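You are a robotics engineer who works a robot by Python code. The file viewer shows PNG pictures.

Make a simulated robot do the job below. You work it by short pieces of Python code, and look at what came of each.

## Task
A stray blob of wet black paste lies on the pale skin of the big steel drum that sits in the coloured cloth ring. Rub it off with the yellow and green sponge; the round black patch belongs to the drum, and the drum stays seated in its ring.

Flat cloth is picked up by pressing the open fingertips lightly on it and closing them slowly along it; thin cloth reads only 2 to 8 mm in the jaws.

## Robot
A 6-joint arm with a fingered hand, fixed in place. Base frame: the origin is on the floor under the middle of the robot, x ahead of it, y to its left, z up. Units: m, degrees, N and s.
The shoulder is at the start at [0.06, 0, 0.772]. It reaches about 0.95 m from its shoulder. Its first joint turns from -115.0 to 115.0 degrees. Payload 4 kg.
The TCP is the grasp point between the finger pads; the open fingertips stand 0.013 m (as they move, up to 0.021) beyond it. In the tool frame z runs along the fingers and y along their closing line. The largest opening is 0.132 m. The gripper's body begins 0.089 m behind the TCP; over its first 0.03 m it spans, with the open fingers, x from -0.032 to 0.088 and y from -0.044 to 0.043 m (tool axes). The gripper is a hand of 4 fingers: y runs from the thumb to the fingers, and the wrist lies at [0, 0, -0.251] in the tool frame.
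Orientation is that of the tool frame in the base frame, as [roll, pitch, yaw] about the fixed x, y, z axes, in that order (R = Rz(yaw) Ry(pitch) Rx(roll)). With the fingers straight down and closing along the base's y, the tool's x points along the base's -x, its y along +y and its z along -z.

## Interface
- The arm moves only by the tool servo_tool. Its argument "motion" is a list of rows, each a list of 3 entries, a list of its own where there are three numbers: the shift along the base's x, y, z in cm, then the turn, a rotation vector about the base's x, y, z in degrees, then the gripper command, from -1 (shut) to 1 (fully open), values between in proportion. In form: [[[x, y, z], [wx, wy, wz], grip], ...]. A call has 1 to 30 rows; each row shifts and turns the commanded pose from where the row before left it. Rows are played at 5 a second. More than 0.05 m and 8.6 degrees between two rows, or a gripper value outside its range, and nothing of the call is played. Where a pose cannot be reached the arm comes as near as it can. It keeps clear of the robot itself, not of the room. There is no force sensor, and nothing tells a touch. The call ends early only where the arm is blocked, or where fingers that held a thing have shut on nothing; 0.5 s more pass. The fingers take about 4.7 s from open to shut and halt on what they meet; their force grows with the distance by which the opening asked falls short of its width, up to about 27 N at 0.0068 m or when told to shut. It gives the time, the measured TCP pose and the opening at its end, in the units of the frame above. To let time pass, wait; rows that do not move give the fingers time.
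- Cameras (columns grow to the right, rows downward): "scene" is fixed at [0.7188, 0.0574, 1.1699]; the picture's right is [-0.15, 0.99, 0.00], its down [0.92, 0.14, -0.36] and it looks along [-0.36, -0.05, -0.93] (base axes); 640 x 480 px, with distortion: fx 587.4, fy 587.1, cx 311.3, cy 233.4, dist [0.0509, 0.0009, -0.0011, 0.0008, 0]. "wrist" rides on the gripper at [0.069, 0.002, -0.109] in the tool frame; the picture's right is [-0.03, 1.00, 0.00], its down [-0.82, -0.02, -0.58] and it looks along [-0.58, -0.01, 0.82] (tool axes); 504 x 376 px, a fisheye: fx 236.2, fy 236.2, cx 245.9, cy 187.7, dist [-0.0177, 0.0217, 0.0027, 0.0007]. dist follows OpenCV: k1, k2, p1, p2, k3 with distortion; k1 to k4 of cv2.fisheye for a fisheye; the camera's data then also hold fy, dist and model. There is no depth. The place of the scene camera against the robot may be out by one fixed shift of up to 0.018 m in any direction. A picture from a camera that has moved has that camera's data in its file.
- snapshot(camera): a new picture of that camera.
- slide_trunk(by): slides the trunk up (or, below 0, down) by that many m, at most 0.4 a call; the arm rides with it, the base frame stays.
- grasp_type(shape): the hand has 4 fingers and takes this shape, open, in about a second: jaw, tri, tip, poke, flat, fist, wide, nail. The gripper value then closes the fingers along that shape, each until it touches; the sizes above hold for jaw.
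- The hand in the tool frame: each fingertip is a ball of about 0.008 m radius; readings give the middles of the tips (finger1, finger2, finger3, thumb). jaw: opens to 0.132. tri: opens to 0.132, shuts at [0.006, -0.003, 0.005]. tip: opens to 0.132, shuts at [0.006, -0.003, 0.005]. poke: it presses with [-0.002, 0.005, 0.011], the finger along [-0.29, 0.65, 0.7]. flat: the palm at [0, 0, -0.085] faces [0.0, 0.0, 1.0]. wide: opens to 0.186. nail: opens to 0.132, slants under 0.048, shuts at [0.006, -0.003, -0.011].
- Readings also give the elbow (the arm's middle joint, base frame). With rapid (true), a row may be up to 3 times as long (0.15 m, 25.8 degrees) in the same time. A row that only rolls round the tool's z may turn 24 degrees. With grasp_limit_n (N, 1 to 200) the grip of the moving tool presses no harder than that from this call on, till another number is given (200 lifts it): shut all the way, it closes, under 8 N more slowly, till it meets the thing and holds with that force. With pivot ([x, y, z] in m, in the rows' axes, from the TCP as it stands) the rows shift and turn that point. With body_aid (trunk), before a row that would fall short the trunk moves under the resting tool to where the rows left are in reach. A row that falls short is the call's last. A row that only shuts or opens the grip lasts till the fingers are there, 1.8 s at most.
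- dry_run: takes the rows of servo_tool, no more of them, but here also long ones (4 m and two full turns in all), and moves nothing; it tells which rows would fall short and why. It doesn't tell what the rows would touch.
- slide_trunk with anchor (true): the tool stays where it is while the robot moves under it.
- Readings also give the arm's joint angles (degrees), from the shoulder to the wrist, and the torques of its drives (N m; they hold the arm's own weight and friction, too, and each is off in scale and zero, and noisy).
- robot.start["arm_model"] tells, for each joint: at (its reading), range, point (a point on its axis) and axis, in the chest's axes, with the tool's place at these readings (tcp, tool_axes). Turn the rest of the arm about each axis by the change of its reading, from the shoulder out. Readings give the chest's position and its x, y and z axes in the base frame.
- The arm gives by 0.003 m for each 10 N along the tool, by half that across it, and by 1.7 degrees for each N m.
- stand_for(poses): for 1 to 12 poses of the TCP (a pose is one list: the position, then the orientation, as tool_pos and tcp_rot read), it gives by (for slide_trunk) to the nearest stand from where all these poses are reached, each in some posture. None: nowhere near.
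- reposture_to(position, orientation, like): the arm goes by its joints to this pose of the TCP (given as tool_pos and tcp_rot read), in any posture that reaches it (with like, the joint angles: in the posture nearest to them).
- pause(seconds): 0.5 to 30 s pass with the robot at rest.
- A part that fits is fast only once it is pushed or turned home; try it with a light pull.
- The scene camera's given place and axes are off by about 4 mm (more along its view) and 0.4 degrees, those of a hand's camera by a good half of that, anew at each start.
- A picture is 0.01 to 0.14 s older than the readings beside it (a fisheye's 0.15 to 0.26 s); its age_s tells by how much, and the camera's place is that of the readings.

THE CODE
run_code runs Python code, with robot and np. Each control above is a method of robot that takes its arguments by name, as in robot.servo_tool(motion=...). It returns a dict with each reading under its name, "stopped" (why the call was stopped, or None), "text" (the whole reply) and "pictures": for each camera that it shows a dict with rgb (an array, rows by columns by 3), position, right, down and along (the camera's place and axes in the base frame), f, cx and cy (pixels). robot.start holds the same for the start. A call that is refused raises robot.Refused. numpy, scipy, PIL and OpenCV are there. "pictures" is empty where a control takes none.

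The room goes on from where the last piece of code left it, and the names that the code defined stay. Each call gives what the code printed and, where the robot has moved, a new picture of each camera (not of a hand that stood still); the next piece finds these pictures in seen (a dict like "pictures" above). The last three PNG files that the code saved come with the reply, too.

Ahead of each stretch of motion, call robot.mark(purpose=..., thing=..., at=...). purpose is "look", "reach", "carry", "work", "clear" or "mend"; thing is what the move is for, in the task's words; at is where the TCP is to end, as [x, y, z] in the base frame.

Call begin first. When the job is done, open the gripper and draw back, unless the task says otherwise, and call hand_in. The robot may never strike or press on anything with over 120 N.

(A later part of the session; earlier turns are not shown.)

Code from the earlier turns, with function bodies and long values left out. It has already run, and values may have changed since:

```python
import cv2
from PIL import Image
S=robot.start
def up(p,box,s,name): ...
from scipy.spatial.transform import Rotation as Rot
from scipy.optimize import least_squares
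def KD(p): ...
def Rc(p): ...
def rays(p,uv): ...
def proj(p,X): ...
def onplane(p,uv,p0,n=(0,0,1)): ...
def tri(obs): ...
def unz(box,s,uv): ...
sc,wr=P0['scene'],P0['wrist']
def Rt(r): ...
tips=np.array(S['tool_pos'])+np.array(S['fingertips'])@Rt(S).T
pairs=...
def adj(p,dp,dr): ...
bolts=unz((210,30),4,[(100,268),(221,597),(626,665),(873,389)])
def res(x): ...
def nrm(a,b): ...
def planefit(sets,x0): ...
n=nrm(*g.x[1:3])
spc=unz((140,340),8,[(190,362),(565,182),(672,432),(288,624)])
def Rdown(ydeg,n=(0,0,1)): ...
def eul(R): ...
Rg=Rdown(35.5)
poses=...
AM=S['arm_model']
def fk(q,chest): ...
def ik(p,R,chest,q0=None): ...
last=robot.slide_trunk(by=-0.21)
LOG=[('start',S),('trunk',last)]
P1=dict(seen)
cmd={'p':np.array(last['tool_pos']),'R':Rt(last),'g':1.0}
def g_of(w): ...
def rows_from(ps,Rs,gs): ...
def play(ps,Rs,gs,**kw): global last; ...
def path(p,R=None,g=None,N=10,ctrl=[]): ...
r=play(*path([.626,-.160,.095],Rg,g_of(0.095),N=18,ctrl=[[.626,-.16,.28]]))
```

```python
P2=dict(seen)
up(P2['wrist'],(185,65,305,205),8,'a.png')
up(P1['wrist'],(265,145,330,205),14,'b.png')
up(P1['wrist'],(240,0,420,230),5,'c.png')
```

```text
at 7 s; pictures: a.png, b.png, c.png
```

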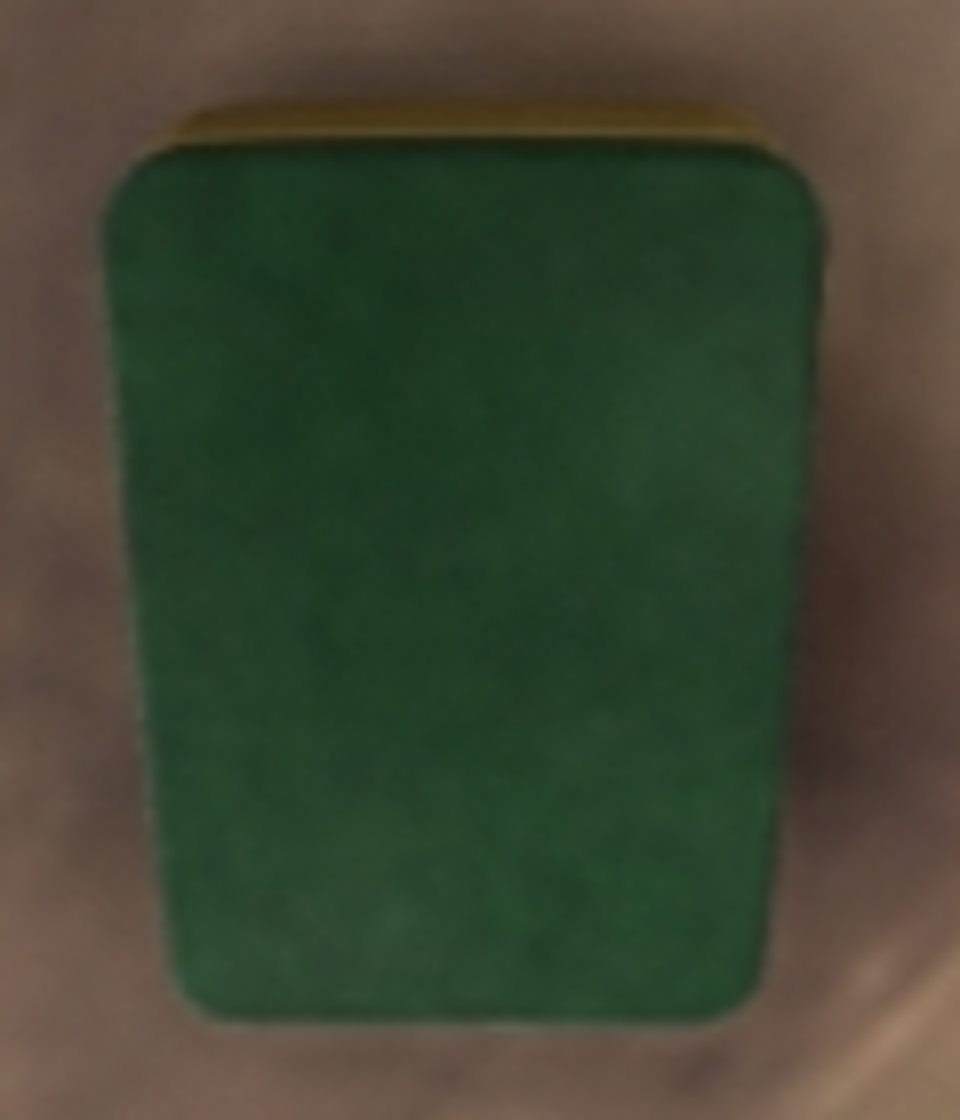

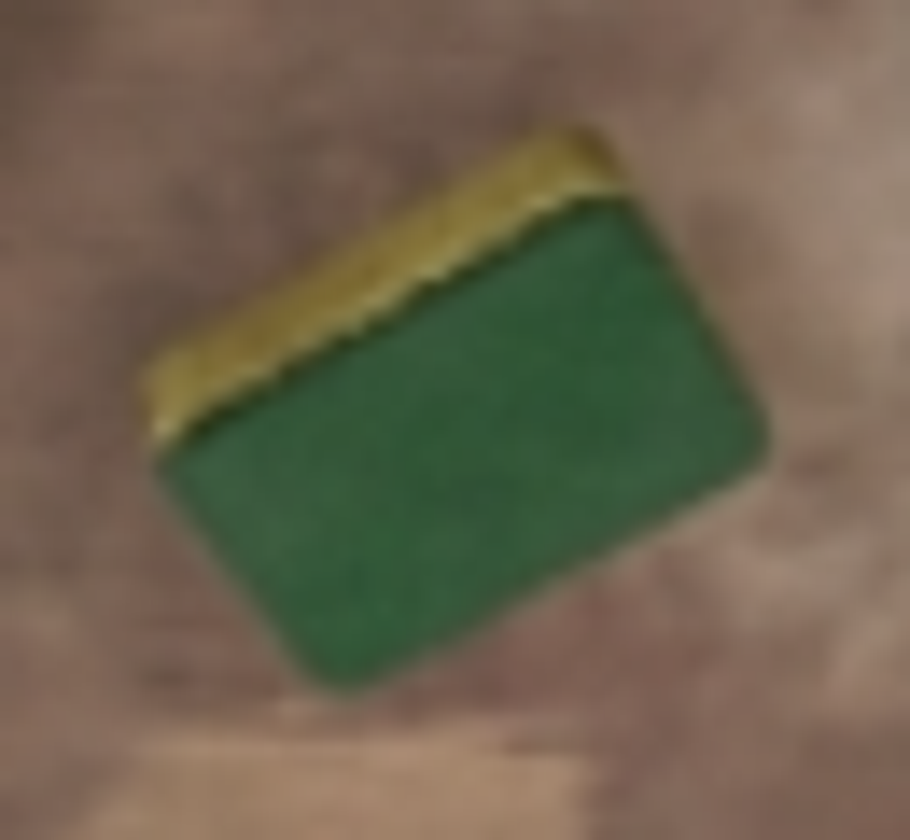

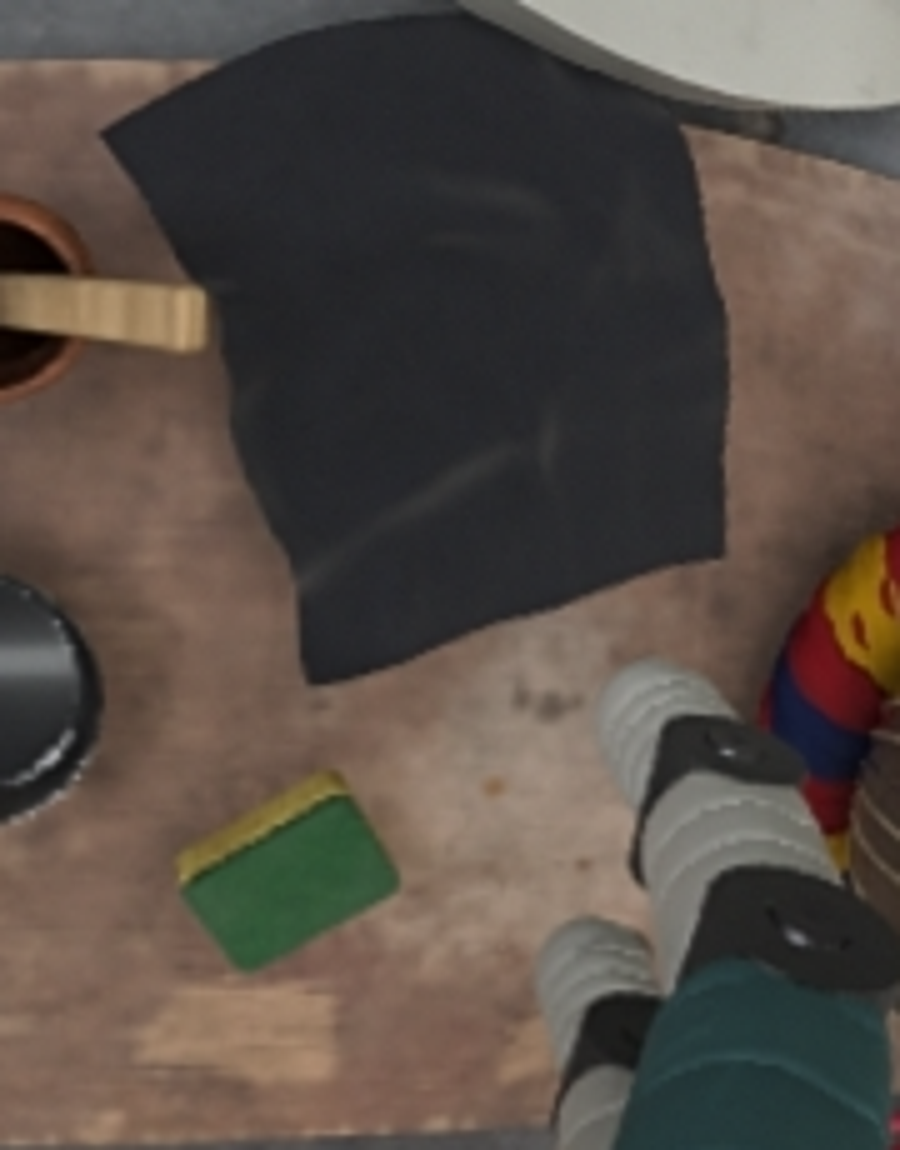

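```python
def adjw(p,dp,dr):
    R0=Rc(p);return adj(p,R0@dp,R0@dr)
OB={k:[('s',sc,a),('w',wr,b)] for k,(a,b) in pairs.items()}
w1,w2=P1['wrist'],P2['wrist'];b1=(240,0)
OB['cl1']+=[('w',w1,unz(b1,5,(99,133)))]
OB['cl2']+=[('w',w1,unz(b1,5,(306,686))),('w',w2,(141.5,73))]
OB['cl3']+=[('w',w1,unz(b1,5,(726,557)))]
OB['dot1']+=[('w',w1,unz(b1,5,(492,786))),('w',w2,(280,2.5))]
OB['dot2']+=[('w',w1,unz(b1,5,(583,864)))]
OB['dot3']+=[('w',w1,unz(b1,5,(553,706)))]
OB['matc']+=[('w',w1,(119.5,30))]
OB.pop('sponge')
c0=unz((255,115),14,[(195,382),(535,168),(678,385),(338,592)])
c1=unz((265,145),14,[(148,462),(618,180),(782,450),(332,712)])
c2=unz((185,65),8,[(177,1024),(96,148),(834,146),(760,1025)])
for i in range(4): OB['sp%d'%i]=[('s',sc,spc[i]),('w',wr,c0[i]),('w',w1,c1[i]),('w',w2,c2[i])]
def cams(x):
    cache={}
    def get(t,p):
        if id(p) not in cache: cache[id(p)]=adj(p,x[:3],x[3:6]) if t=='s' else adjw(p,x[6:9],x[9:12])
        return cache[id(p)]
    return get
def bundle():
    keys=list(OB);get=cams(np.zeros(12))
    X0=np.array([tri([(get(t,p),uv) for t,p,uv in OB[k]])[0] for k in keys])
    def res(x):
        get=cams(x);r=[];X=x[14:].reshape(-1,3)
        for k,Xk in zip(keys,X):
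            for t,p,uv in OB[k]: r+=list((proj(get(t,p),Xk)[0]-uv)/0.6)
        ang=np.radians([-90,-30,30,90]);B=np.c_[x[12]*np.cos(ang),x[12]*np.sin(ang),np.ones(4)*x[13]]
        s=get('s',sc)
        r+=list((proj(s,B)-bolts).ravel()/0.5)
        r+=list((proj(s,tips[:2])-np.array([(113.3,96.5),(104.3,125)])).ravel()/2)
        r+=list(x[:3]/0.01)+list(x[3:6]/0.35)+list(x[6:9]/0.002)+list(x[9:12]/0.25)
        return np.array(r)
    f=least_squares(res,np.r_[np.zeros(12),.22,.04,X0.ravel()],x_scale='jac',loss='soft_l1')
    return f,dict(zip(keys,f.x[14:].reshape(-1,3)))
f,XX=bundle();print(f.x[:14],np.sqrt(np.mean(f.fun**2)))
for k,v in XX.items():print(k,v)
C=np.array([XX['sp%d'%i] for i in range(4)]);print(C.mean(0),np.linalg.norm(C-np.roll(C,1,0),axis=1));e=(C[1]-C[0]+C[2]-C[3]);print(np.degrees(np.arctan2(e[1],e[0])))
```

```text
[-0.0117  0.0012 -0.0023  0.7326 -0.4808  0.3416  0.0005 -0.0024 -0.0006
 -0.17    0.041  -0.2821  0.2158  0.048 ] 0.7882867251772633
matc [ 0.2542 -0.5613 -0.0038]
cl1 [ 0.2842 -0.2567  0.0024]
cl2 [ 0.5267 -0.1626  0.0177]
cl3 [0.4535 0.0512 0.0038]
dot1 [ 0.5878 -0.0555  0.    ]
dot2 [0.6326 0.008  0.0029]
dot3 [ 0.5395 -0.0301  0.0019]
knob [ 0.6808 -0.379   0.0399]
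lcd [ 0.6737 -0.4296  0.0285]
patch [0.487  0.2431 0.3643]
blob [0.5632 0.213  0.3803]
sp0 [ 0.6268 -0.2208  0.037 ]
sp1 [ 0.573  -0.1438  0.0325]
sp2 [ 0.627  -0.1064  0.0339]
sp3 [ 0.68   -0.1846  0.0368]
[ 0.6267 -0.1639  0.0351] [0.0644 0.0941 0.0658 0.0945]
124.53558464953652
at 7 s; pictures: none, as the robot has not moved
```

```python
xcal=f.x[:12].copy()
robot.mark(purpose="reach",thing="yellow and green sponge",at=[0.6265,-0.1625,0.028])
Rg=Rdown(35.0)
ps,Rs,gs=path([.6265,-.1625,.0285],Rg,g_of(0.084),N=7)
r=play(ps+[ps[-1]]*2,Rs+[Rg]*2,gs+[-1,-1],grasp_limit_n=22);print(r['text'])
```

```text
t: 13.5
tool_pos: [0.6257, -0.1613, 0.0271]
tcp_rot: [-180.0, -0.1, 125.1]
opening: 0.0257
shape: jaw
fingertips: [[0.0179, -0.0102, -0.0017], [-0.0187, -0.0108, -0.0021], [-0.0186, -0.0279, 0.0035], [0.0188, -0.0271, 0.0041]]
joint angles: [15.9, 93.1, 0.0, 52.1, 0.0, 35.0, -51.1]
joint torques: [0.44, -23.21, -1.02, -4.49, -0.06, -0.07, 0.05]
elbow: [0.4344, -0.1055, 0.5063]
joints allow a turn about the tool's z of: [220.0, -120.0]
trunk travel left (down, up): [-0.269, 0.721]
chest position: [0.0002, 0.0003, 0.5627]
chest axes: [[1.0, 0.0, 0.0], [0.0, 1.0, 0.0], [0.0, 0.0, 1.0]]
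at 13 s; pictures: scene, wrist
```

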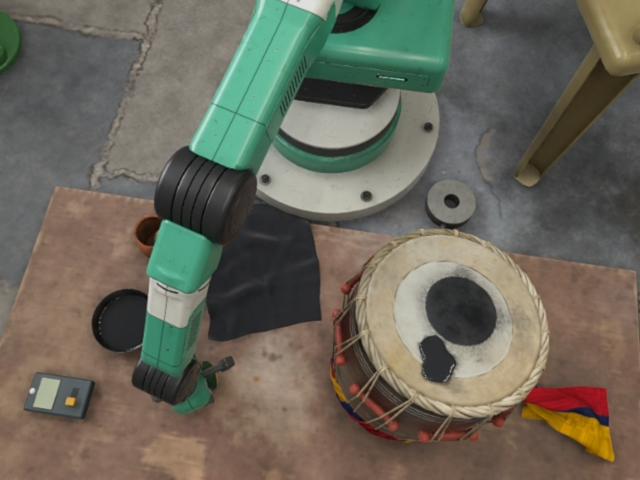

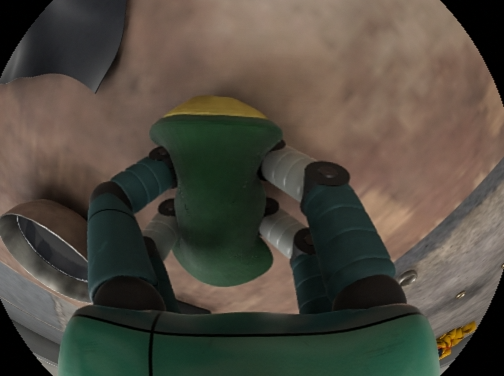

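```python
P3=dict(seen)
up(P3['wrist'],(80,70,400,320),4,'a.png')
up(P3['scene'],(140,330,260,440),8,'b.png')
```

```text
at 13 s; pictures: a.png, b.png
```

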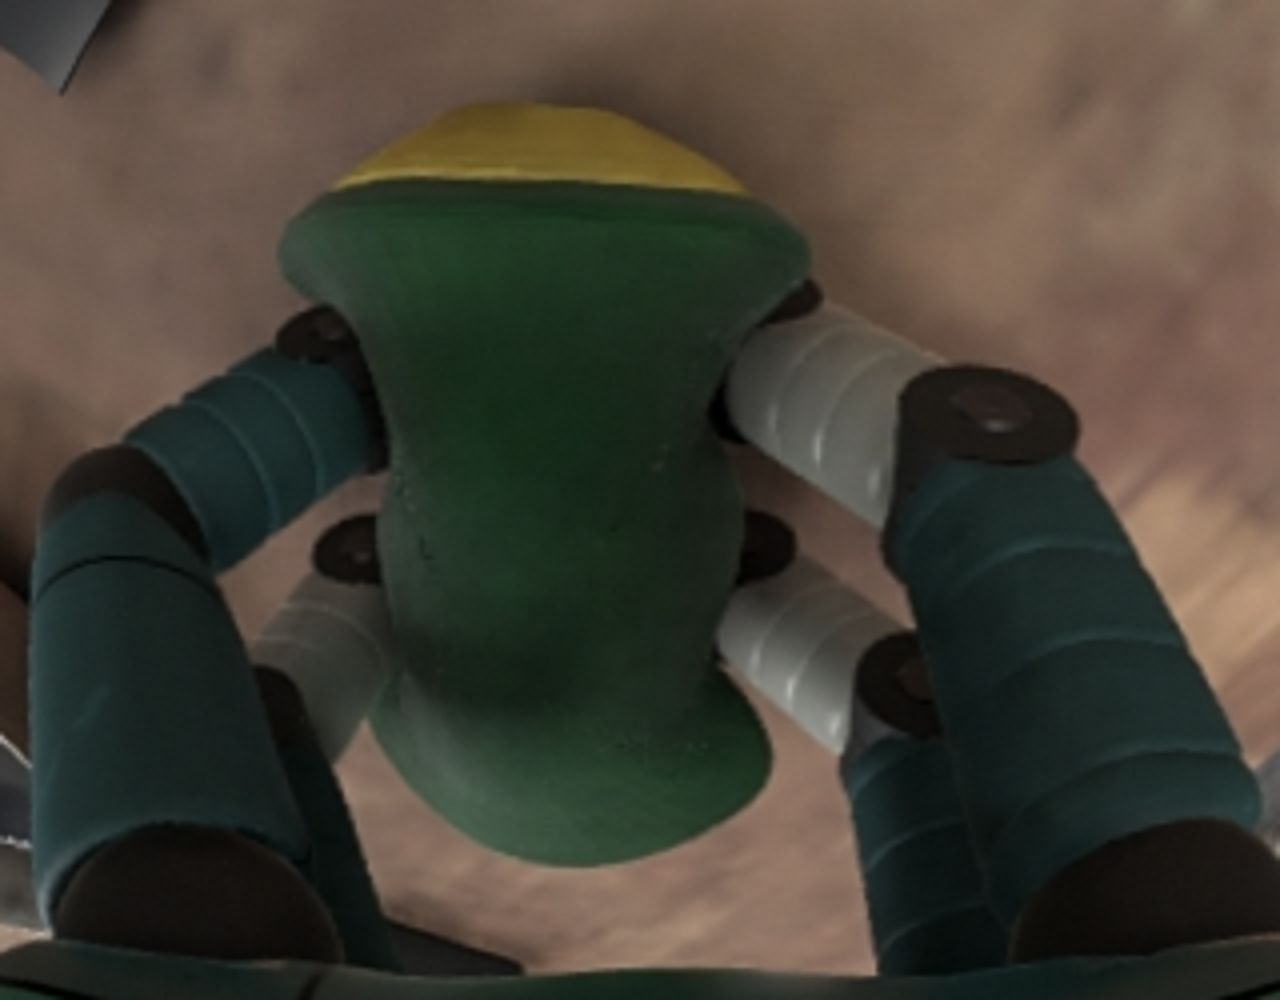

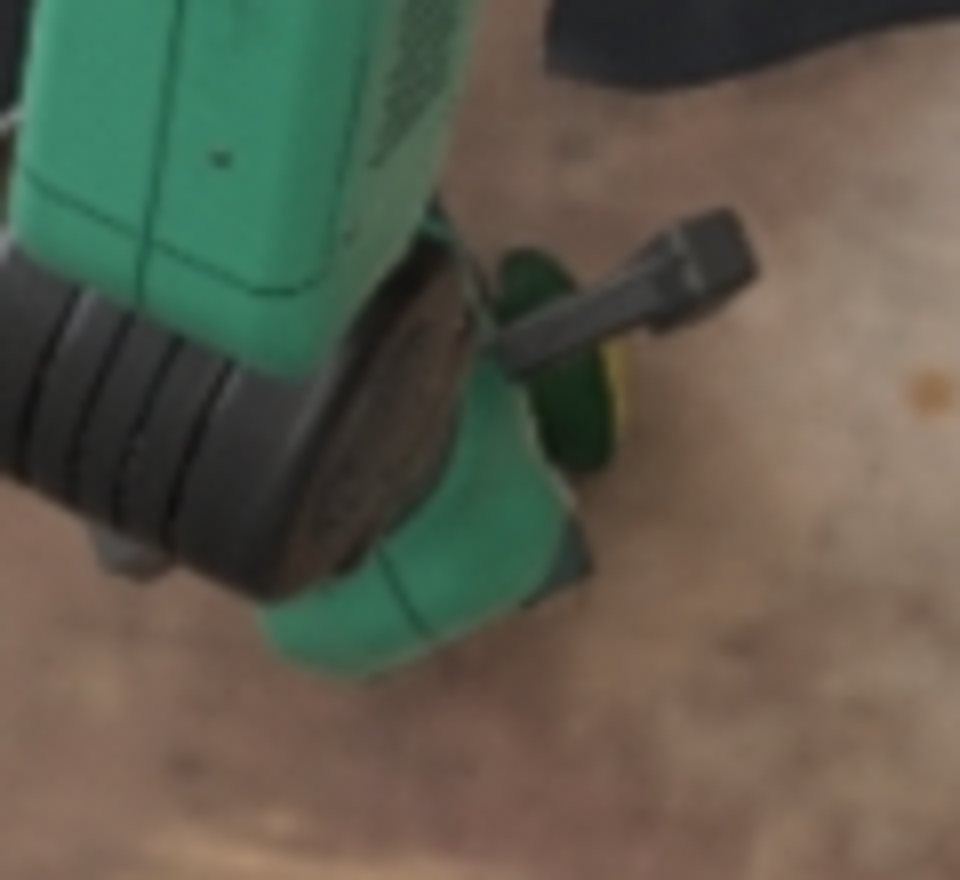

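```python
def CS(p): return adj(p,xcal[:3],xcal[3:6])
def CW(p): return adjw(p,xcal[6:9],xcal[9:12])
s3,w3=CS(P3['scene']),CW(P3['wrist'])
def totool(X,r): return (np.array(X)-r['tool_pos'])@Rt(r)
for a,b in [((520,250),(280,245)),((592,472),(810,255)),((622,360),(540,102))]:
    X,e=tri([(s3,unz((140,330),8,a)),(w3,unz((80,70),4,b))]);print(X,e,totool(X,last))
T=np.array(last['tool_pos'])+np.array(last['fingertips'])@Rt(last).T
print(T,(proj(w3,T)-[80,70])*4)
for z in (0.003,0.01,0.02): print(z,totool(onplane(w3,unz((80,70),4,[(460,105),(610,110)]),z),last))
for z in (0.034,0.04,0.05): print(z,totool(onplane(w3,unz((80,70),4,[(280,245),(810,255),(540,215),(570,865),(375,720),(772,760)]),z),last))
```

```text
[ 0.5736 -0.1517  0.0509] [np.float64(0.0010680419170989348), np.float64(0.001068041917098859)] [ 0.0379 -0.0371 -0.0237]
[ 0.6208 -0.1246  0.0463] [np.float64(0.0005087914706115912), np.float64(0.00050879147061152)] [ 0.0329  0.0171 -0.0191]
[ 0.5908 -0.1295  0.0234] [np.float64(0.0027956246962395686), np.float64(0.0027956246962396363)] [ 0.046  -0.0103  0.0038]
[[ 0.6071 -0.1525  0.0288]
 [ 0.6276 -0.1828  0.0292]
 [ 0.6136 -0.1926  0.0236]
 [ 0.5927 -0.1615  0.023 ]] [[570.6956 315.5741]
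 [584.6836 537.4939]
 [479.1587 515.0724]
 [451.6146 295.4624]]
0.003 [[ 0.0411 -0.0278  0.0242]
 [ 0.0391 -0.0058  0.0242]]
0.01 [[ 0.0426 -0.0262  0.0172]
 [ 0.0407 -0.0053  0.0172]]
0.02 [[ 0.0448 -0.0239  0.0072]
 [ 0.0431 -0.0047  0.0072]]
0.034 [[ 0.0323 -0.0459 -0.0068]
 [ 0.0283  0.0194 -0.0069]
 [ 0.0339 -0.0125 -0.0068]
 [-0.1047 -0.0208 -0.0071]
 [-0.0568 -0.0518 -0.007 ]
 [-0.0675  0.0195 -0.007 ]]
0.04 [[ 0.0346 -0.0431 -0.0128]
 [ 0.0307  0.0184 -0.0128]
 [ 0.0361 -0.0116 -0.0128]
 [-0.0947 -0.0194 -0.0131]
 [-0.0495 -0.0487 -0.013 ]
 [-0.0596  0.0186 -0.013 ]]
0.05 [[ 0.0383 -0.0384 -0.0228]
 [ 0.0348  0.0169 -0.0228]
 [ 0.0396 -0.0101 -0.0228]
 [-0.0779 -0.0171 -0.023 ]
 [-0.0373 -0.0434 -0.023 ]
 [-0.0464  0.017  -0.023 ]]
at 13 s; pictures: none, as the robot has not moved
```

```python
robot.mark(purpose="mend",thing="yellow and green sponge",at=[0.6265,-0.1625,0.028])
r=play([cmd['p']]*2,[Rg]*2,[g_of(0.050)]*2);print(r['text'])
```

```text
t: 15.4
tool_pos: [0.6257, -0.1613, 0.0272]
tcp_rot: [-180.0, -0.1, 125.1]
opening: 0.0221
shape: jaw
fingertips: [[0.0181, 0.0186, 0.0042], [-0.0177, 0.0185, 0.0042], [-0.0184, -0.0134, 0.0036], [0.019, -0.0166, 0.0053]]
joint angles: [15.9, 93.1, 0.0, 52.1, 0.0, 35.0, -51.1]
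joint torques: [0.16, -22.73, -1.09, -4.43, -0.11, -0.2, 0.01]
elbow: [0.4344, -0.1055, 0.5063]
joints allow a turn about the tool's z of: [220.0, -120.0]
trunk travel left (down, up): [-0.269, 0.721]
chest position: [0.0002, 0.0003, 0.5627]
chest axes: [[1.0, 0.0, 0.0], [0.0, 1.0, 0.0], [0.0, 0.0, 1.0]]
at 16 s; pictures: scene, wrist
```

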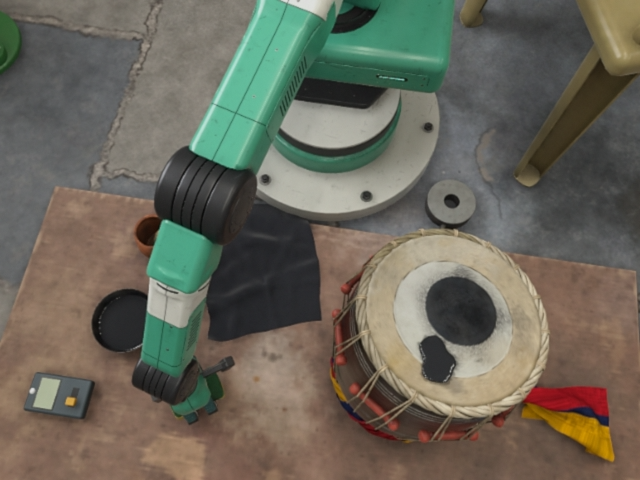

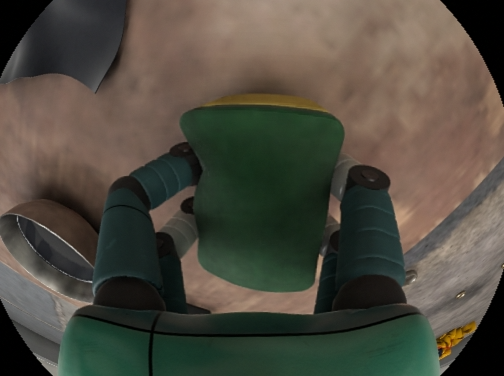

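```python
r=robot.snapshot(camera='wrist');print(r['text'])
P4={'wrist':r['pictures']['wrist'],'scene':robot.snapshot(camera='scene')['pictures']['scene']}
up(P4['wrist'],(80,70,400,320),4,'a.png')
up(P4['scene'],(140,330,260,440),8,'b.png')
```

```text
taken
at 16 s; pictures: a.png, b.png
```

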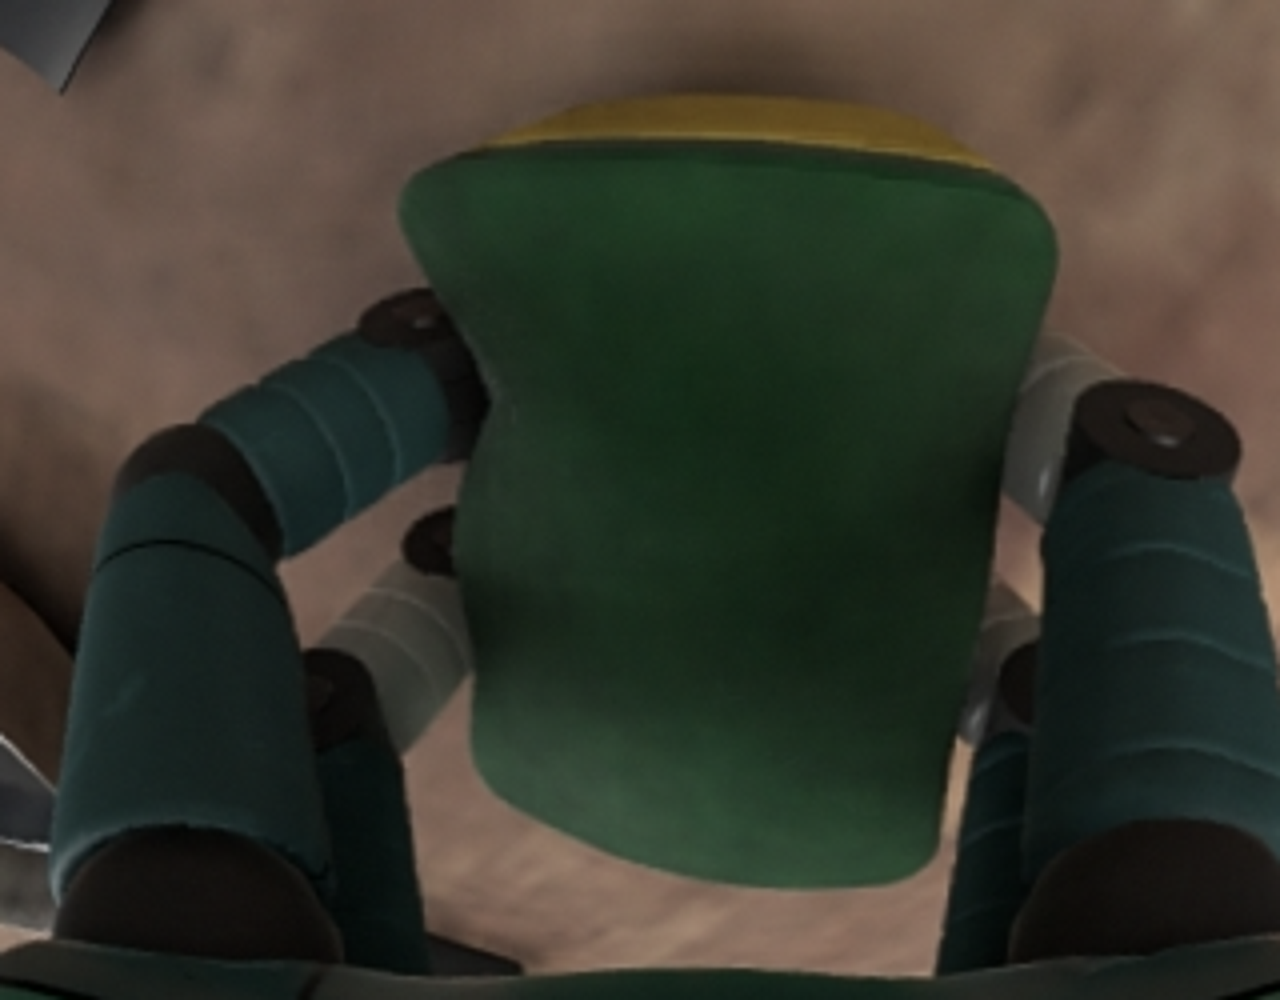

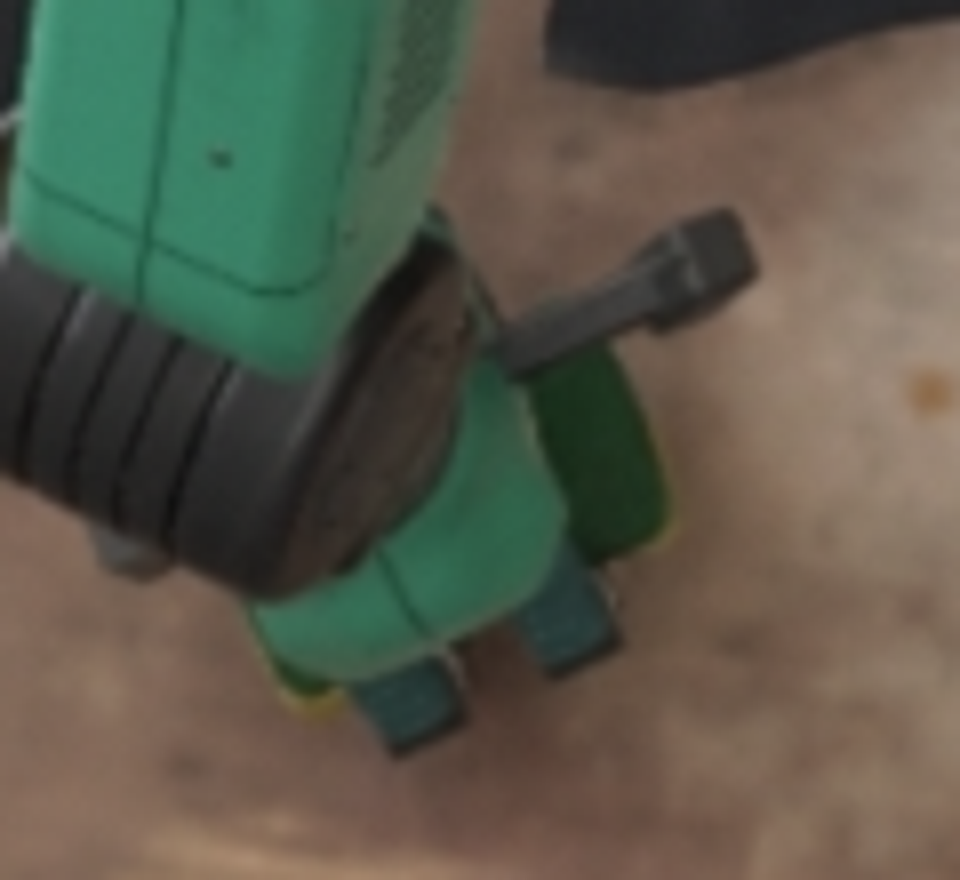

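```python
r=play([cmd['p']]*2,[Rg]*2,[g_of(0.086)]*2,grasp_limit_n=5);print(r['text'])
```

```text
t: 16.8
tool_pos: [0.6257, -0.1613, 0.0272]
tcp_rot: [-180.0, -0.1, 125.1]
opening: 0.0861
shape: jaw
fingertips: [[0.0181, 0.0509, 0.0052], [-0.0187, 0.0509, 0.0047], [-0.0183, -0.0498, 0.0048], [0.0193, -0.05, 0.0049]]
joint angles: [15.9, 93.0, 0.0, 52.1, 0.0, 35.0, -51.1]
joint torques: [0.63, -23.14, -0.94, -4.87, -0.07, -0.13, 0.07]
elbow: [0.4344, -0.1055, 0.5063]
joints allow a turn about the tool's z of: [220.0, -120.0]
trunk travel left (down, up): [-0.269, 0.721]
chest position: [0.0002, 0.0003, 0.5627]
chest axes: [[1.0, 0.0, 0.0], [0.0, 1.0, 0.0], [0.0, 0.0, 1.0]]
at 17 s; pictures: scene, wrist
```

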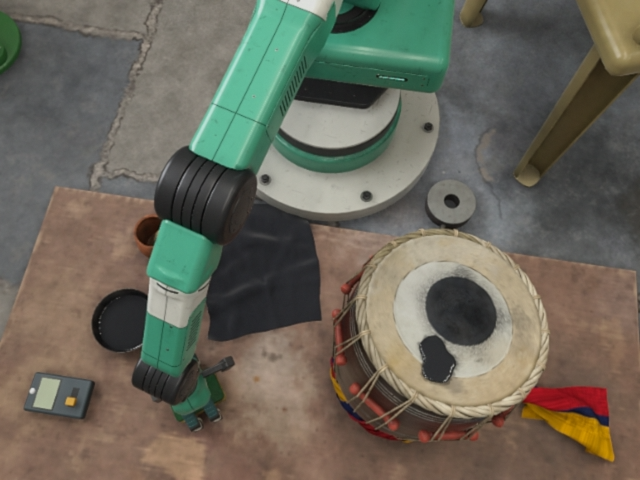

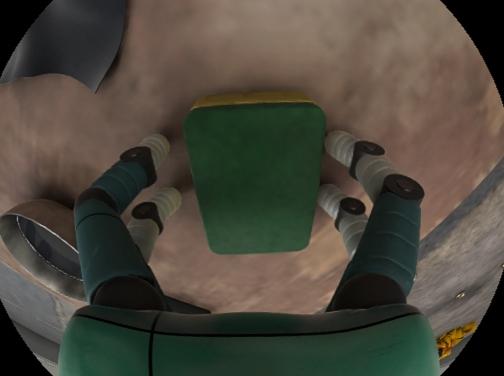

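```python
P5=dict(seen);up(P5['wrist'],(120,70,380,270),5,'a.png')
w5=CW(P5['wrist'])
def green(p):
    a=cv2.GaussianBlur(p['rgb'].astype(np.float32),(0,0),0.7);R,G,B=a[...,0],a[...,1],a[...,2]
    return (G>R*1.25)&(G>B*1.25)
def comp(m,seed):
    nl,lab=cv2.connectedComponents(m.astype(np.uint8));return lab==lab[seed[1],seed[0]]
def outline(m):
    c,_=cv2.findContours(m.astype(np.uint8),cv2.RETR_EXTERNAL,cv2.CHAIN_APPROX_NONE);return max(c,key=len).reshape(-1,2)
o5=outline(comp(green(w5),(255,170)));o2=outline(comp(green(w2),(243,140)))
for z in (0.028,0.031,0.034,0.037,0.04):
    print(z,[np.round(np.r_[a[0],a[1],a[2]],1) for a in [cv2.minAreaRect((1000*totool(onplane(w,o,z),last)[:,:2]).astype(np.float32)) for w,o in ((w5,o5),(CW(w2),o2))]])
```

```text
0.028 [array([-12.5,   7.9,  72.3, 106.8,  88. ]), array([-6.6, -1. , 98.6, 66.8,  0.6])]
0.031 [array([-10.3,   7.7,  70.4, 103.9,  88. ]), array([-5.2, -0.9, 96.9, 65.6,  0.6])]
0.034 [array([ -8. ,   7.6,  68.4, 101.1,  88. ]), array([-3.9, -0.9, 95.3, 64.5,  0.6])]
0.037 [array([-5.8,  7.5, 66.5, 98.2, 88. ]), array([-2.5, -0.8, 93.6, 63.4,  0.6])]
0.04 [array([-3.5,  7.4, 64.5, 95.3, 88. ]), array([-1.1, -0.7, 91.9, 62.2,  0.6])]
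at 17 s; pictures: a.png
```

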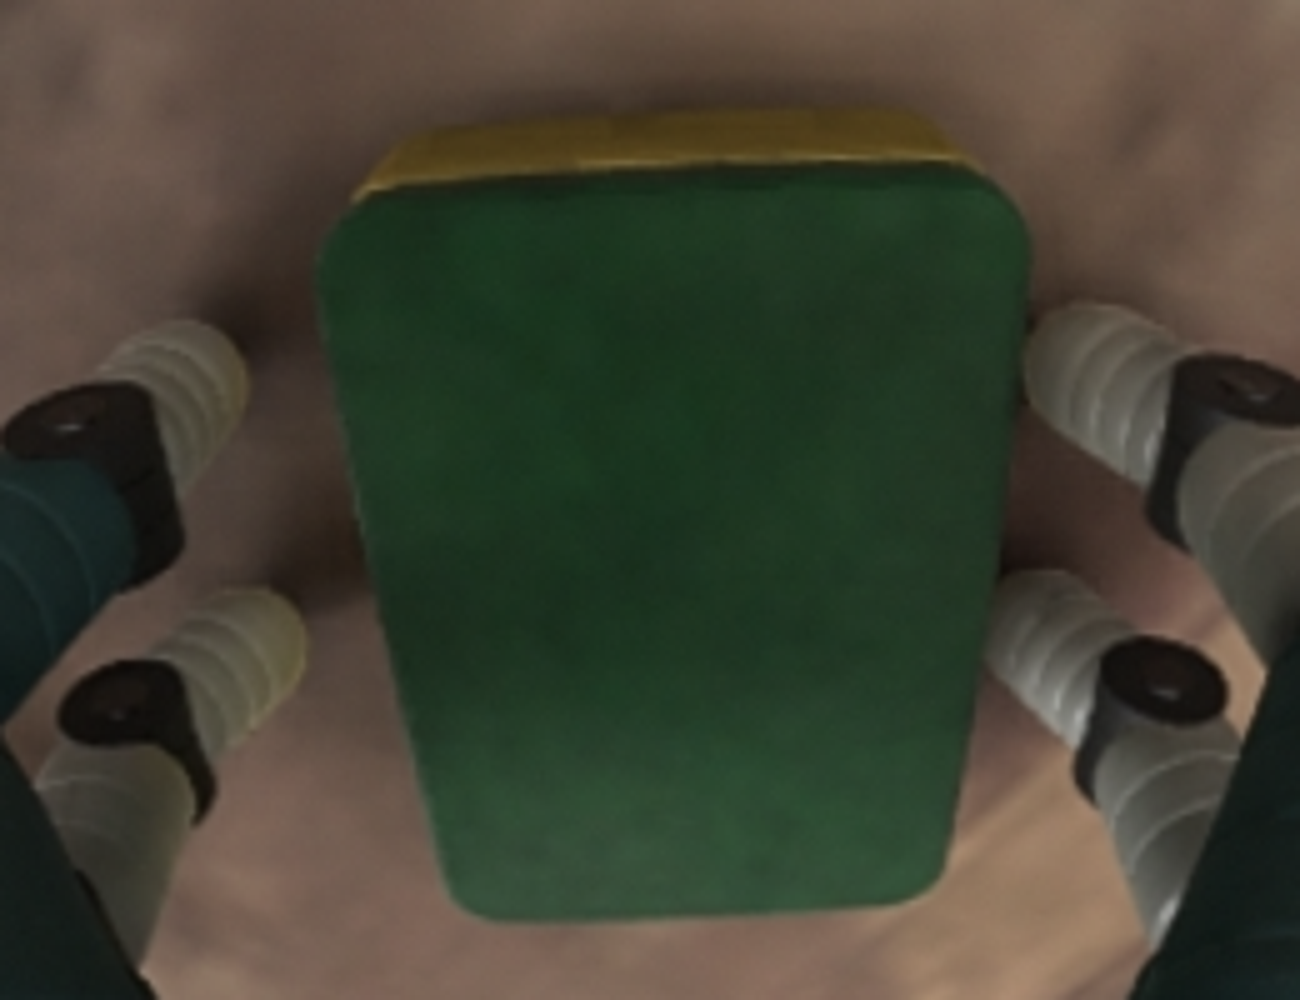

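```python
def ortho(p,c,ex,ey,w,h,res):
    u,v=np.meshgrid((np.arange(w)-w/2)*res,(np.arange(h)-h/2)*res)
    X=np.array(c)+u[...,None]*np.array(ex)+v[...,None]*np.array(ey)
    uv=proj(p,X.reshape(-1,3)).reshape(h,w,2).astype(np.float32)
    return cv2.remap(p['rgb'],uv[...,0],uv[...,1],cv2.INTER_CUBIC),uv
def bp(a,s1=2,s2=10):
    g=np.log(a.astype(np.float32).mean(2)+5);return cv2.GaussianBlur(g,(0,0),s1)-cv2.GaussianBlur(g,(0,0),s2)
def ncc(a,b):
    a=a-a.mean();b=b-b.mean();return float((a*b).sum()/np.sqrt((a*a).sum()*(b*b).sum()))
W2=CW(w2);W1=CW(w1);W0=CW(wr);S0=CS(sc)
ims=[ortho(p,[.63,-.15,.01],[0,1,0],[1,0,0],400,400,.001)[0] for p in (S0,W1,W2,w5)]
Image.fromarray(np.vstack([np.hstack(ims[:2]),np.hstack(ims[2:])])).resize((1200,1200)).save('a.png')
for p,seed in ((S0,(194,390)),(W0,(286,142)),(W1,(298,176)),(W2,(243,140)),(w5,(255,170))):
    out=[]
    for z in (0.034,0.04,0.046):
        im,_=ortho(p,[.626,-.162,z],Rg[:,0],Rg[:,1],700,500,.0002)
        a=im.astype(float);d=cv2.GaussianBlur(a[...,1]-a[...,0],(0,0),2)
        hi=np.median(d[200:300,250:450]);lo=np.median(d[:,-40:]);m=comp(d>(hi+lo)/2,(350,250))
        ys=np.where(m[:,500:530].mean(1)>.5)[0];xs=np.where(m[230:290].mean(0)>.5)[0]
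        out.append(np.round([(xs[0]-350)*.2,(xs[-1]-350)*.2,(ys[0]-250)*.2,(ys[-1]-250)*.2,len(xs)*.2,len(ys)*.2],1))
    print(out)
print(tri([(W2,(141.5,73)),(w5,(95.2,93.3))]),w2['position'],P5['wrist']['position'])
```

```text
[array([-50. ,  44.6, -32.8,  32. ,  94.8,  65. ]), array([-49. ,  45.2, -31.4,  33. ,  94.4,  64.6]), array([-48. ,  45.6, -30.2,  33.8,  93.8,  64.2])]
[array([-48.8,  45. , -32.2,  32.4,  94. ,  64.8]), array([-47.8,  45.2, -34.8,  29.4,  93.2,  64.4]), array([-46.8,  45.4, -37.4,  26.2,  92.4,  63.8])]
[array([-49. ,  45. , -34.8,  31.2,  94.2,  66.2]), array([-47.4,  45.2, -38.4,  26.8,  92.8,  65.4]), array([-46. ,  45.6, -42. ,  22.4,  91.8,  64.6])]
[array([-51.6,  44.6, -33. ,  32.2,  96.4,  65.4]), array([-47.2,  45.6, -31.8,  31. ,  93. ,  63. ]), array([-42.8,  46.8, -30.6,  30. ,  89.8,  60.8])]
[array([-59. ,  43.4, -28.2,  40.8, 102.6,  69.2]), array([-51.6,  45. , -26.4,  38.8,  96.8,  65.4]), array([-44.2,  46.6, -24.6,  36.8,  91. ,  61.6])]
(array([ 0.5311, -0.1588,  0.0304]), [np.float64(0.0007461574568627799), np.float64(0.0007461574568628726)]) [ 0.5875 -0.1019  0.2039] [ 0.5886 -0.1036  0.1397]
at 17 s; pictures: a.png
```

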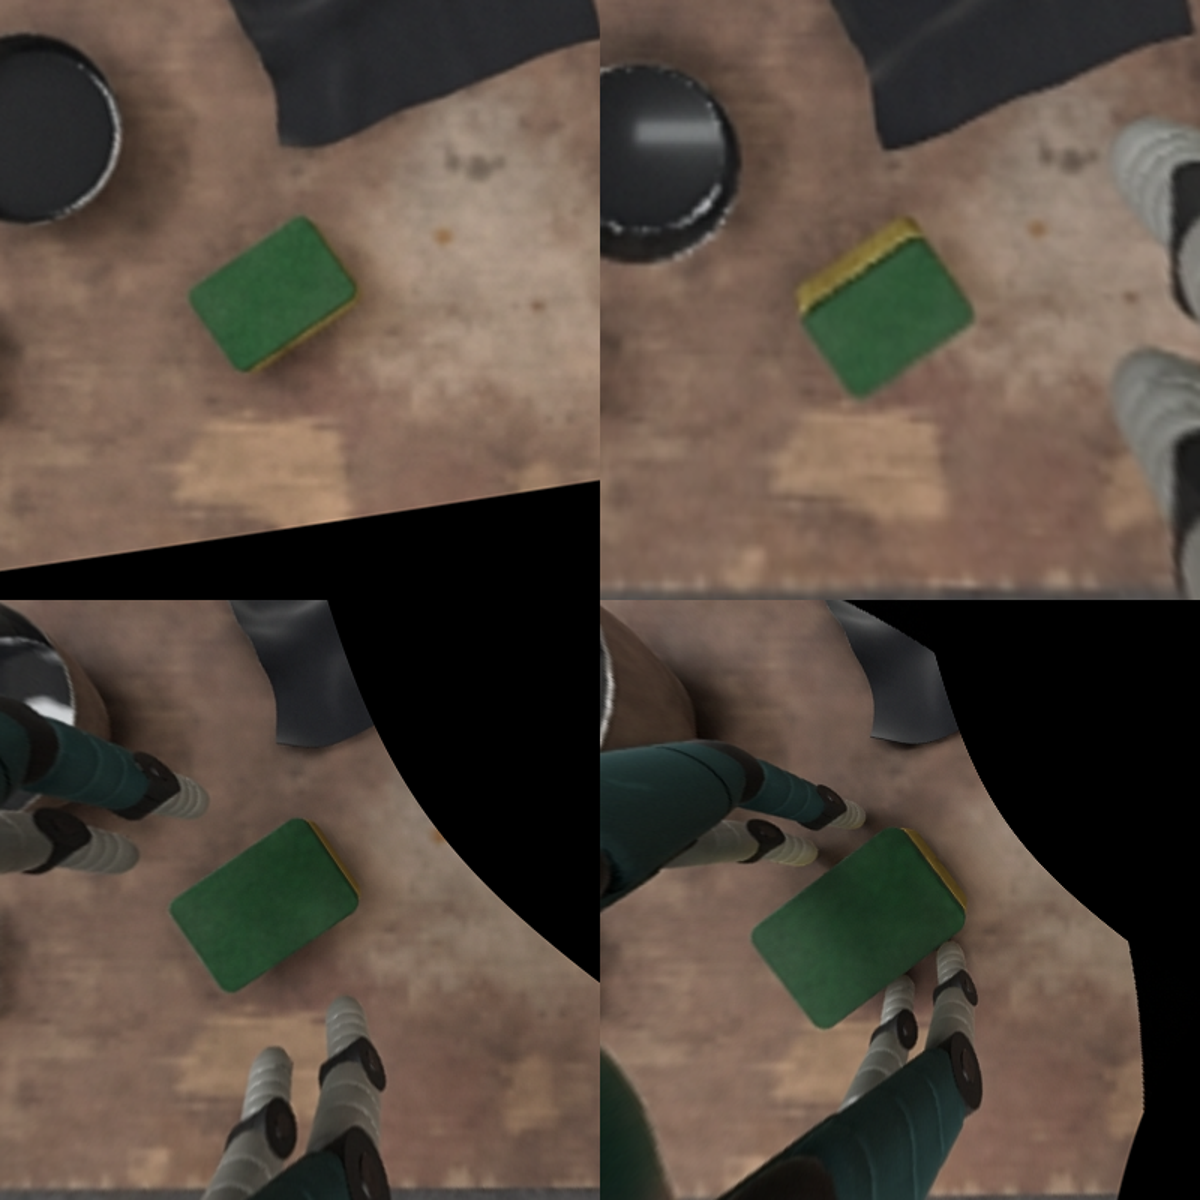

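```python
r=robot.snapshot(camera='wrist');p=r['pictures']['wrist'];print(p['position'],p['along'],np.abs(p['rgb'].astype(float)-P5['wrist']['rgb']).mean())
o=outline(comp(green(p),(255,170)));print(o.min(0),o.max(0),o5.min(0),o5.max(0))
for nm,pp,rr in (('0',wr,S),('1',w1,LOG[1][1]),('2',w2,LOG[2][1]),('3',P3['wrist'],LOG[3][1]),('5',P5['wrist'],last)):
    print(nm,totool(pp['position'],rr),pp['along']@Rt(rr),pp['right']@Rt(rr),fk(rr['joint angles'],np.array(rr['chest position']))[0],rr['tool_pos'])
def match(A,B,c,half=25,srch=12):
    a=bp(ortho(A,c,[0,1,0],[1,0,0],2*(half+srch),2*(half+srch),.001)[0],1.5,12);b=bp(ortho(B,c,[0,1,0],[1,0,0],2*half,2*half,.001)[0],1.5,12)
    m=cv2.matchTemplate(a,b,cv2.TM_CCOEFF_NORMED);i=np.unravel_index(m.argmax(),m.shape);return (int(i[0]-srch),int(i[1]-srch),round(float(m.max()),2))
for c in ([.745,-.19],[.61,-.075],[.72,-.27],[.72,-.05]):
    for z in (0,0.004,0.008,0.012):
        print(c,z,'W1-S',match(W1,S0,c+[z]),'W1-W2',match(W1,W2,c+[z]),'W1-w5',match(W1,w5,c+[z]),'W2-w5',match(W2,w5,c+[z]))
```

```text
[ 0.5886 -0.1036  0.1397] [ 0.318  -0.4794 -0.818 ] 4.583507472137791
[184 104] [324 252] [183 104] [325 252]
0 [ 0.0685  0.002  -0.1117] [-0.5768 -0.012   0.8168] [-0.024   0.9997 -0.0022] [ 0.3902 -0.2853  0.6061] [0.3894, -0.2855, 0.6055]
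1 [ 0.0706  0.0012 -0.1107] [-0.578  -0.0136  0.8158] [-0.0248  0.9997 -0.0009] [ 0.3887 -0.2843  0.3986] [0.3905, -0.2853, 0.398]
2 [ 0.0694  0.0023 -0.1103] [-0.5768 -0.0148  0.8168] [-0.0258  0.9997  0.    ] [ 0.6261 -0.1587  0.0942] [0.6258, -0.1596, 0.0935]
3 [ 0.0688  0.0027 -0.1124] [-0.5764 -0.0154  0.817 ] [-0.0249  0.9997  0.0014] [ 0.626  -0.1609  0.0279] [0.6257, -0.1613, 0.0271]
5 [ 0.0687  0.0028 -0.1124] [-0.5765 -0.0155  0.817 ] [-0.0249  0.9997  0.0014] [ 0.6269 -0.1611  0.0289] [0.6257, -0.1613, 0.0272]
[0.745, -0.19] 0 W1-S (3, 1, 0.93) W1-W2 (-1, 2, 0.4) W1-w5 (12, -12, 0.17) W2-w5 (12, 2, 0.63)
[0.745, -0.19] 0.004 W1-S (0, -1, 0.9) W1-W2 (-2, 1, 0.29) W1-w5 (12, -12, 0.21) W2-w5 (9, 1, 0.73)
[0.745, -0.19] 0.008 W1-S (-3, -2, 0.88) W1-W2 (12, -3, 0.23) W1-w5 (12, -3, 0.24) W2-w5 (7, 2, 0.82)
[0.745, -0.19] 0.012 W1-S (-7, -4, 0.88) W1-W2 (10, -4, 0.28) W1-w5 (12, -2, 0.22) W2-w5 (7, 3, 0.84)
[0.61, -0.075] 0 W1-S (11, -12, 0.61) W1-W2 (2, -2, 0.56) W1-w5 (-5, 2, 0.55) W2-w5 (-9, 10, 0.99)
[0.61, -0.075] 0.004 W1-S (-1, -1, 0.62) W1-W2 (-1, -4, 0.6) W1-w5 (-8, 0, 0.53) W2-w5 (-9, 10, 0.99)
[0.61, -0.075] 0.008 W1-S (-4, -5, 0.67) W1-W2 (-3, -5, 0.62) W1-w5 (-10, -1, 0.51) W2-w5 (-10, 9, 0.99)
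[0.61, -0.075] 0.012 W1-S (-7, -7, 0.76) W1-W2 (-6, -7, 0.63) W1-w5 (-12, -2, 0.49) W2-w5 (-6, 12, 0.99)
[0.72, -0.27] 0 W1-S (2, 1, 0.94) W1-W2 (0, 5, 0.96) W1-w5 (-6, 12, 0.93) W2-w5 (-7, 7, 0.94)
[0.72, -0.27] 0.004 W1-S (-1, 0, 0.94) W1-W2 (0, 1, 0.95) W1-w5 (-6, 7, 0.96) W2-w5 (-6, 6, 0.95)
[0.72, -0.27] 0.008 W1-S (-4, -1, 0.94) W1-W2 (0, -3, 0.95) W1-w5 (-5, 2, 0.96) W2-w5 (-4, 4, 0.95)
[0.72, -0.27] 0.012 W1-S (-7, -3, 0.95) W1-W2 (-1, -6, 0.95) W1-w5 (-4, -3, 0.96) W2-w5 (-3, 2, 0.97)
[0.72, -0.05] 0 W1-S (2, 2, 0.92) W1-W2 (0, 1, 0.85) W1-w5 (-6, -1, 0.92) W2-w5 (-5, -3, 0.92)
[0.72, -0.05] 0.004 W1-S (-1, 0, 0.93) W1-W2 (-1, 0, 0.87) W1-w5 (-5, -2, 0.92) W2-w5 (-4, -2, 0.92)
[0.72, -0.05] 0.008 W1-S (-5, -3, 0.94) W1-W2 (-2, 0, 0.87) W1-w5 (-4, -2, 0.92) W2-w5 (-3, -2, 0.93)
[0.72, -0.05] 0.012 W1-S (-8, -5, 0.95) W1-W2 (-2, -1, 0.86) W1-w5 (-4, -3, 0.93) W2-w5 (-2, -2, 0.93)
at 17 s; pictures: none, as the robot has not moved
```

```python
pg=cmd['p']+Rg@np.array([-.003,.006,-.003])
robot.mark(purpose="mend",thing="yellow and green sponge",at=[float(v) for v in pg])
ps,Rs,gs=path(pg,Rg,g_of(0.076),N=3)
r=play(ps+[ps[-1]],Rs+[Rg],gs+[g_of(0.05)],grasp_limit_n=4);print(r['text'])
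```

```text
t: 18.7
tool_pos: [0.6329, -0.1612, 0.0309]
tcp_rot: [-180.0, -0.1, 125.1]
opening: 0.0518
shape: jaw
fingertips: [[0.0177, 0.033, 0.0048], [-0.0188, 0.0321, 0.0044], [-0.0182, -0.0331, 0.0053], [0.0183, -0.0338, 0.0049]]
joint angles: [15.7, 93.5, 0.0, 50.0, 0.0, 36.6, -50.9]
joint torques: [0.7, -23.47, -1.41, -4.31, -0.09, -0.08, 0.07]
elbow: [0.4306, -0.103, 0.5009]
joints allow a turn about the tool's z of: [220.0, -120.0]
trunk travel left (down, up): [-0.269, 0.721]
chest position: [0.0002, 0.0003, 0.5627]
chest axes: [[1.0, 0.0, 0.0], [0.0, 1.0, 0.0], [0.0, 0.0, 1.0]]
at 19 s; pictures: scene, wrist
```

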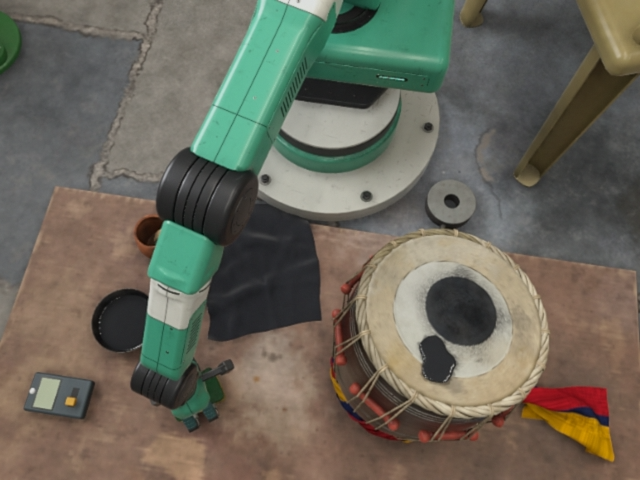

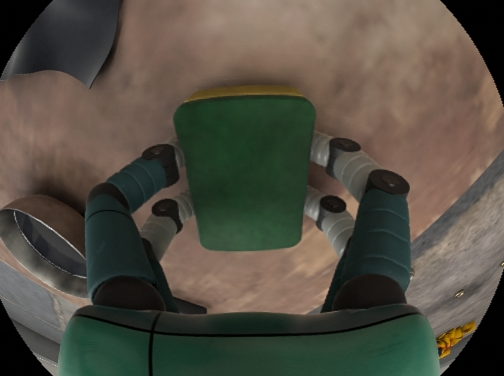

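```python
def snap(c): return robot.snapshot(camera=c)['pictures'][c]
P6={'wrist':snap('wrist'),'scene':snap('scene')};up(P6['wrist'],(120,70,380,270),5,'a.png')
camT=dict(P6['wrist']);camT.update(position=np.array([.069,.002,-.1095]),right=np.array([-.025,.9997,0]),along=np.array([-.577,-.0144,.8167]));camT['down']=np.cross(camT['along'],camT['right'])
def seat(p):
    q=dict(camT);q['rgb']=p['rgb'];o=outline(comp(green(p),(245,160)))
    for z in np.arange(0,-0.03,-0.0005):
        X=onplane(q,o,z);L=X[:,0].max()-X[:,0].min()
        if L<0.0945: break
    return round(z,4),X.min(0),X.max(0),o.min(0),o.max(0)
print(seat(P5['wrist']));print(seat(P6['wrist']))
```

```text
(np.float64(-0.012), array([-0.0509, -0.0269, -0.012 ]), array([ 0.0433,  0.0381, -0.012 ]), array([183, 104], dtype=int32), array([325, 252], dtype=int32))
(np.float64(-0.0125), array([-0.0475, -0.0305, -0.0125]), array([ 0.0466,  0.0321, -0.0125]), array([174,  96], dtype=int32), array([314, 249], dtype=int32))
at 19 s; pictures: a.png
```

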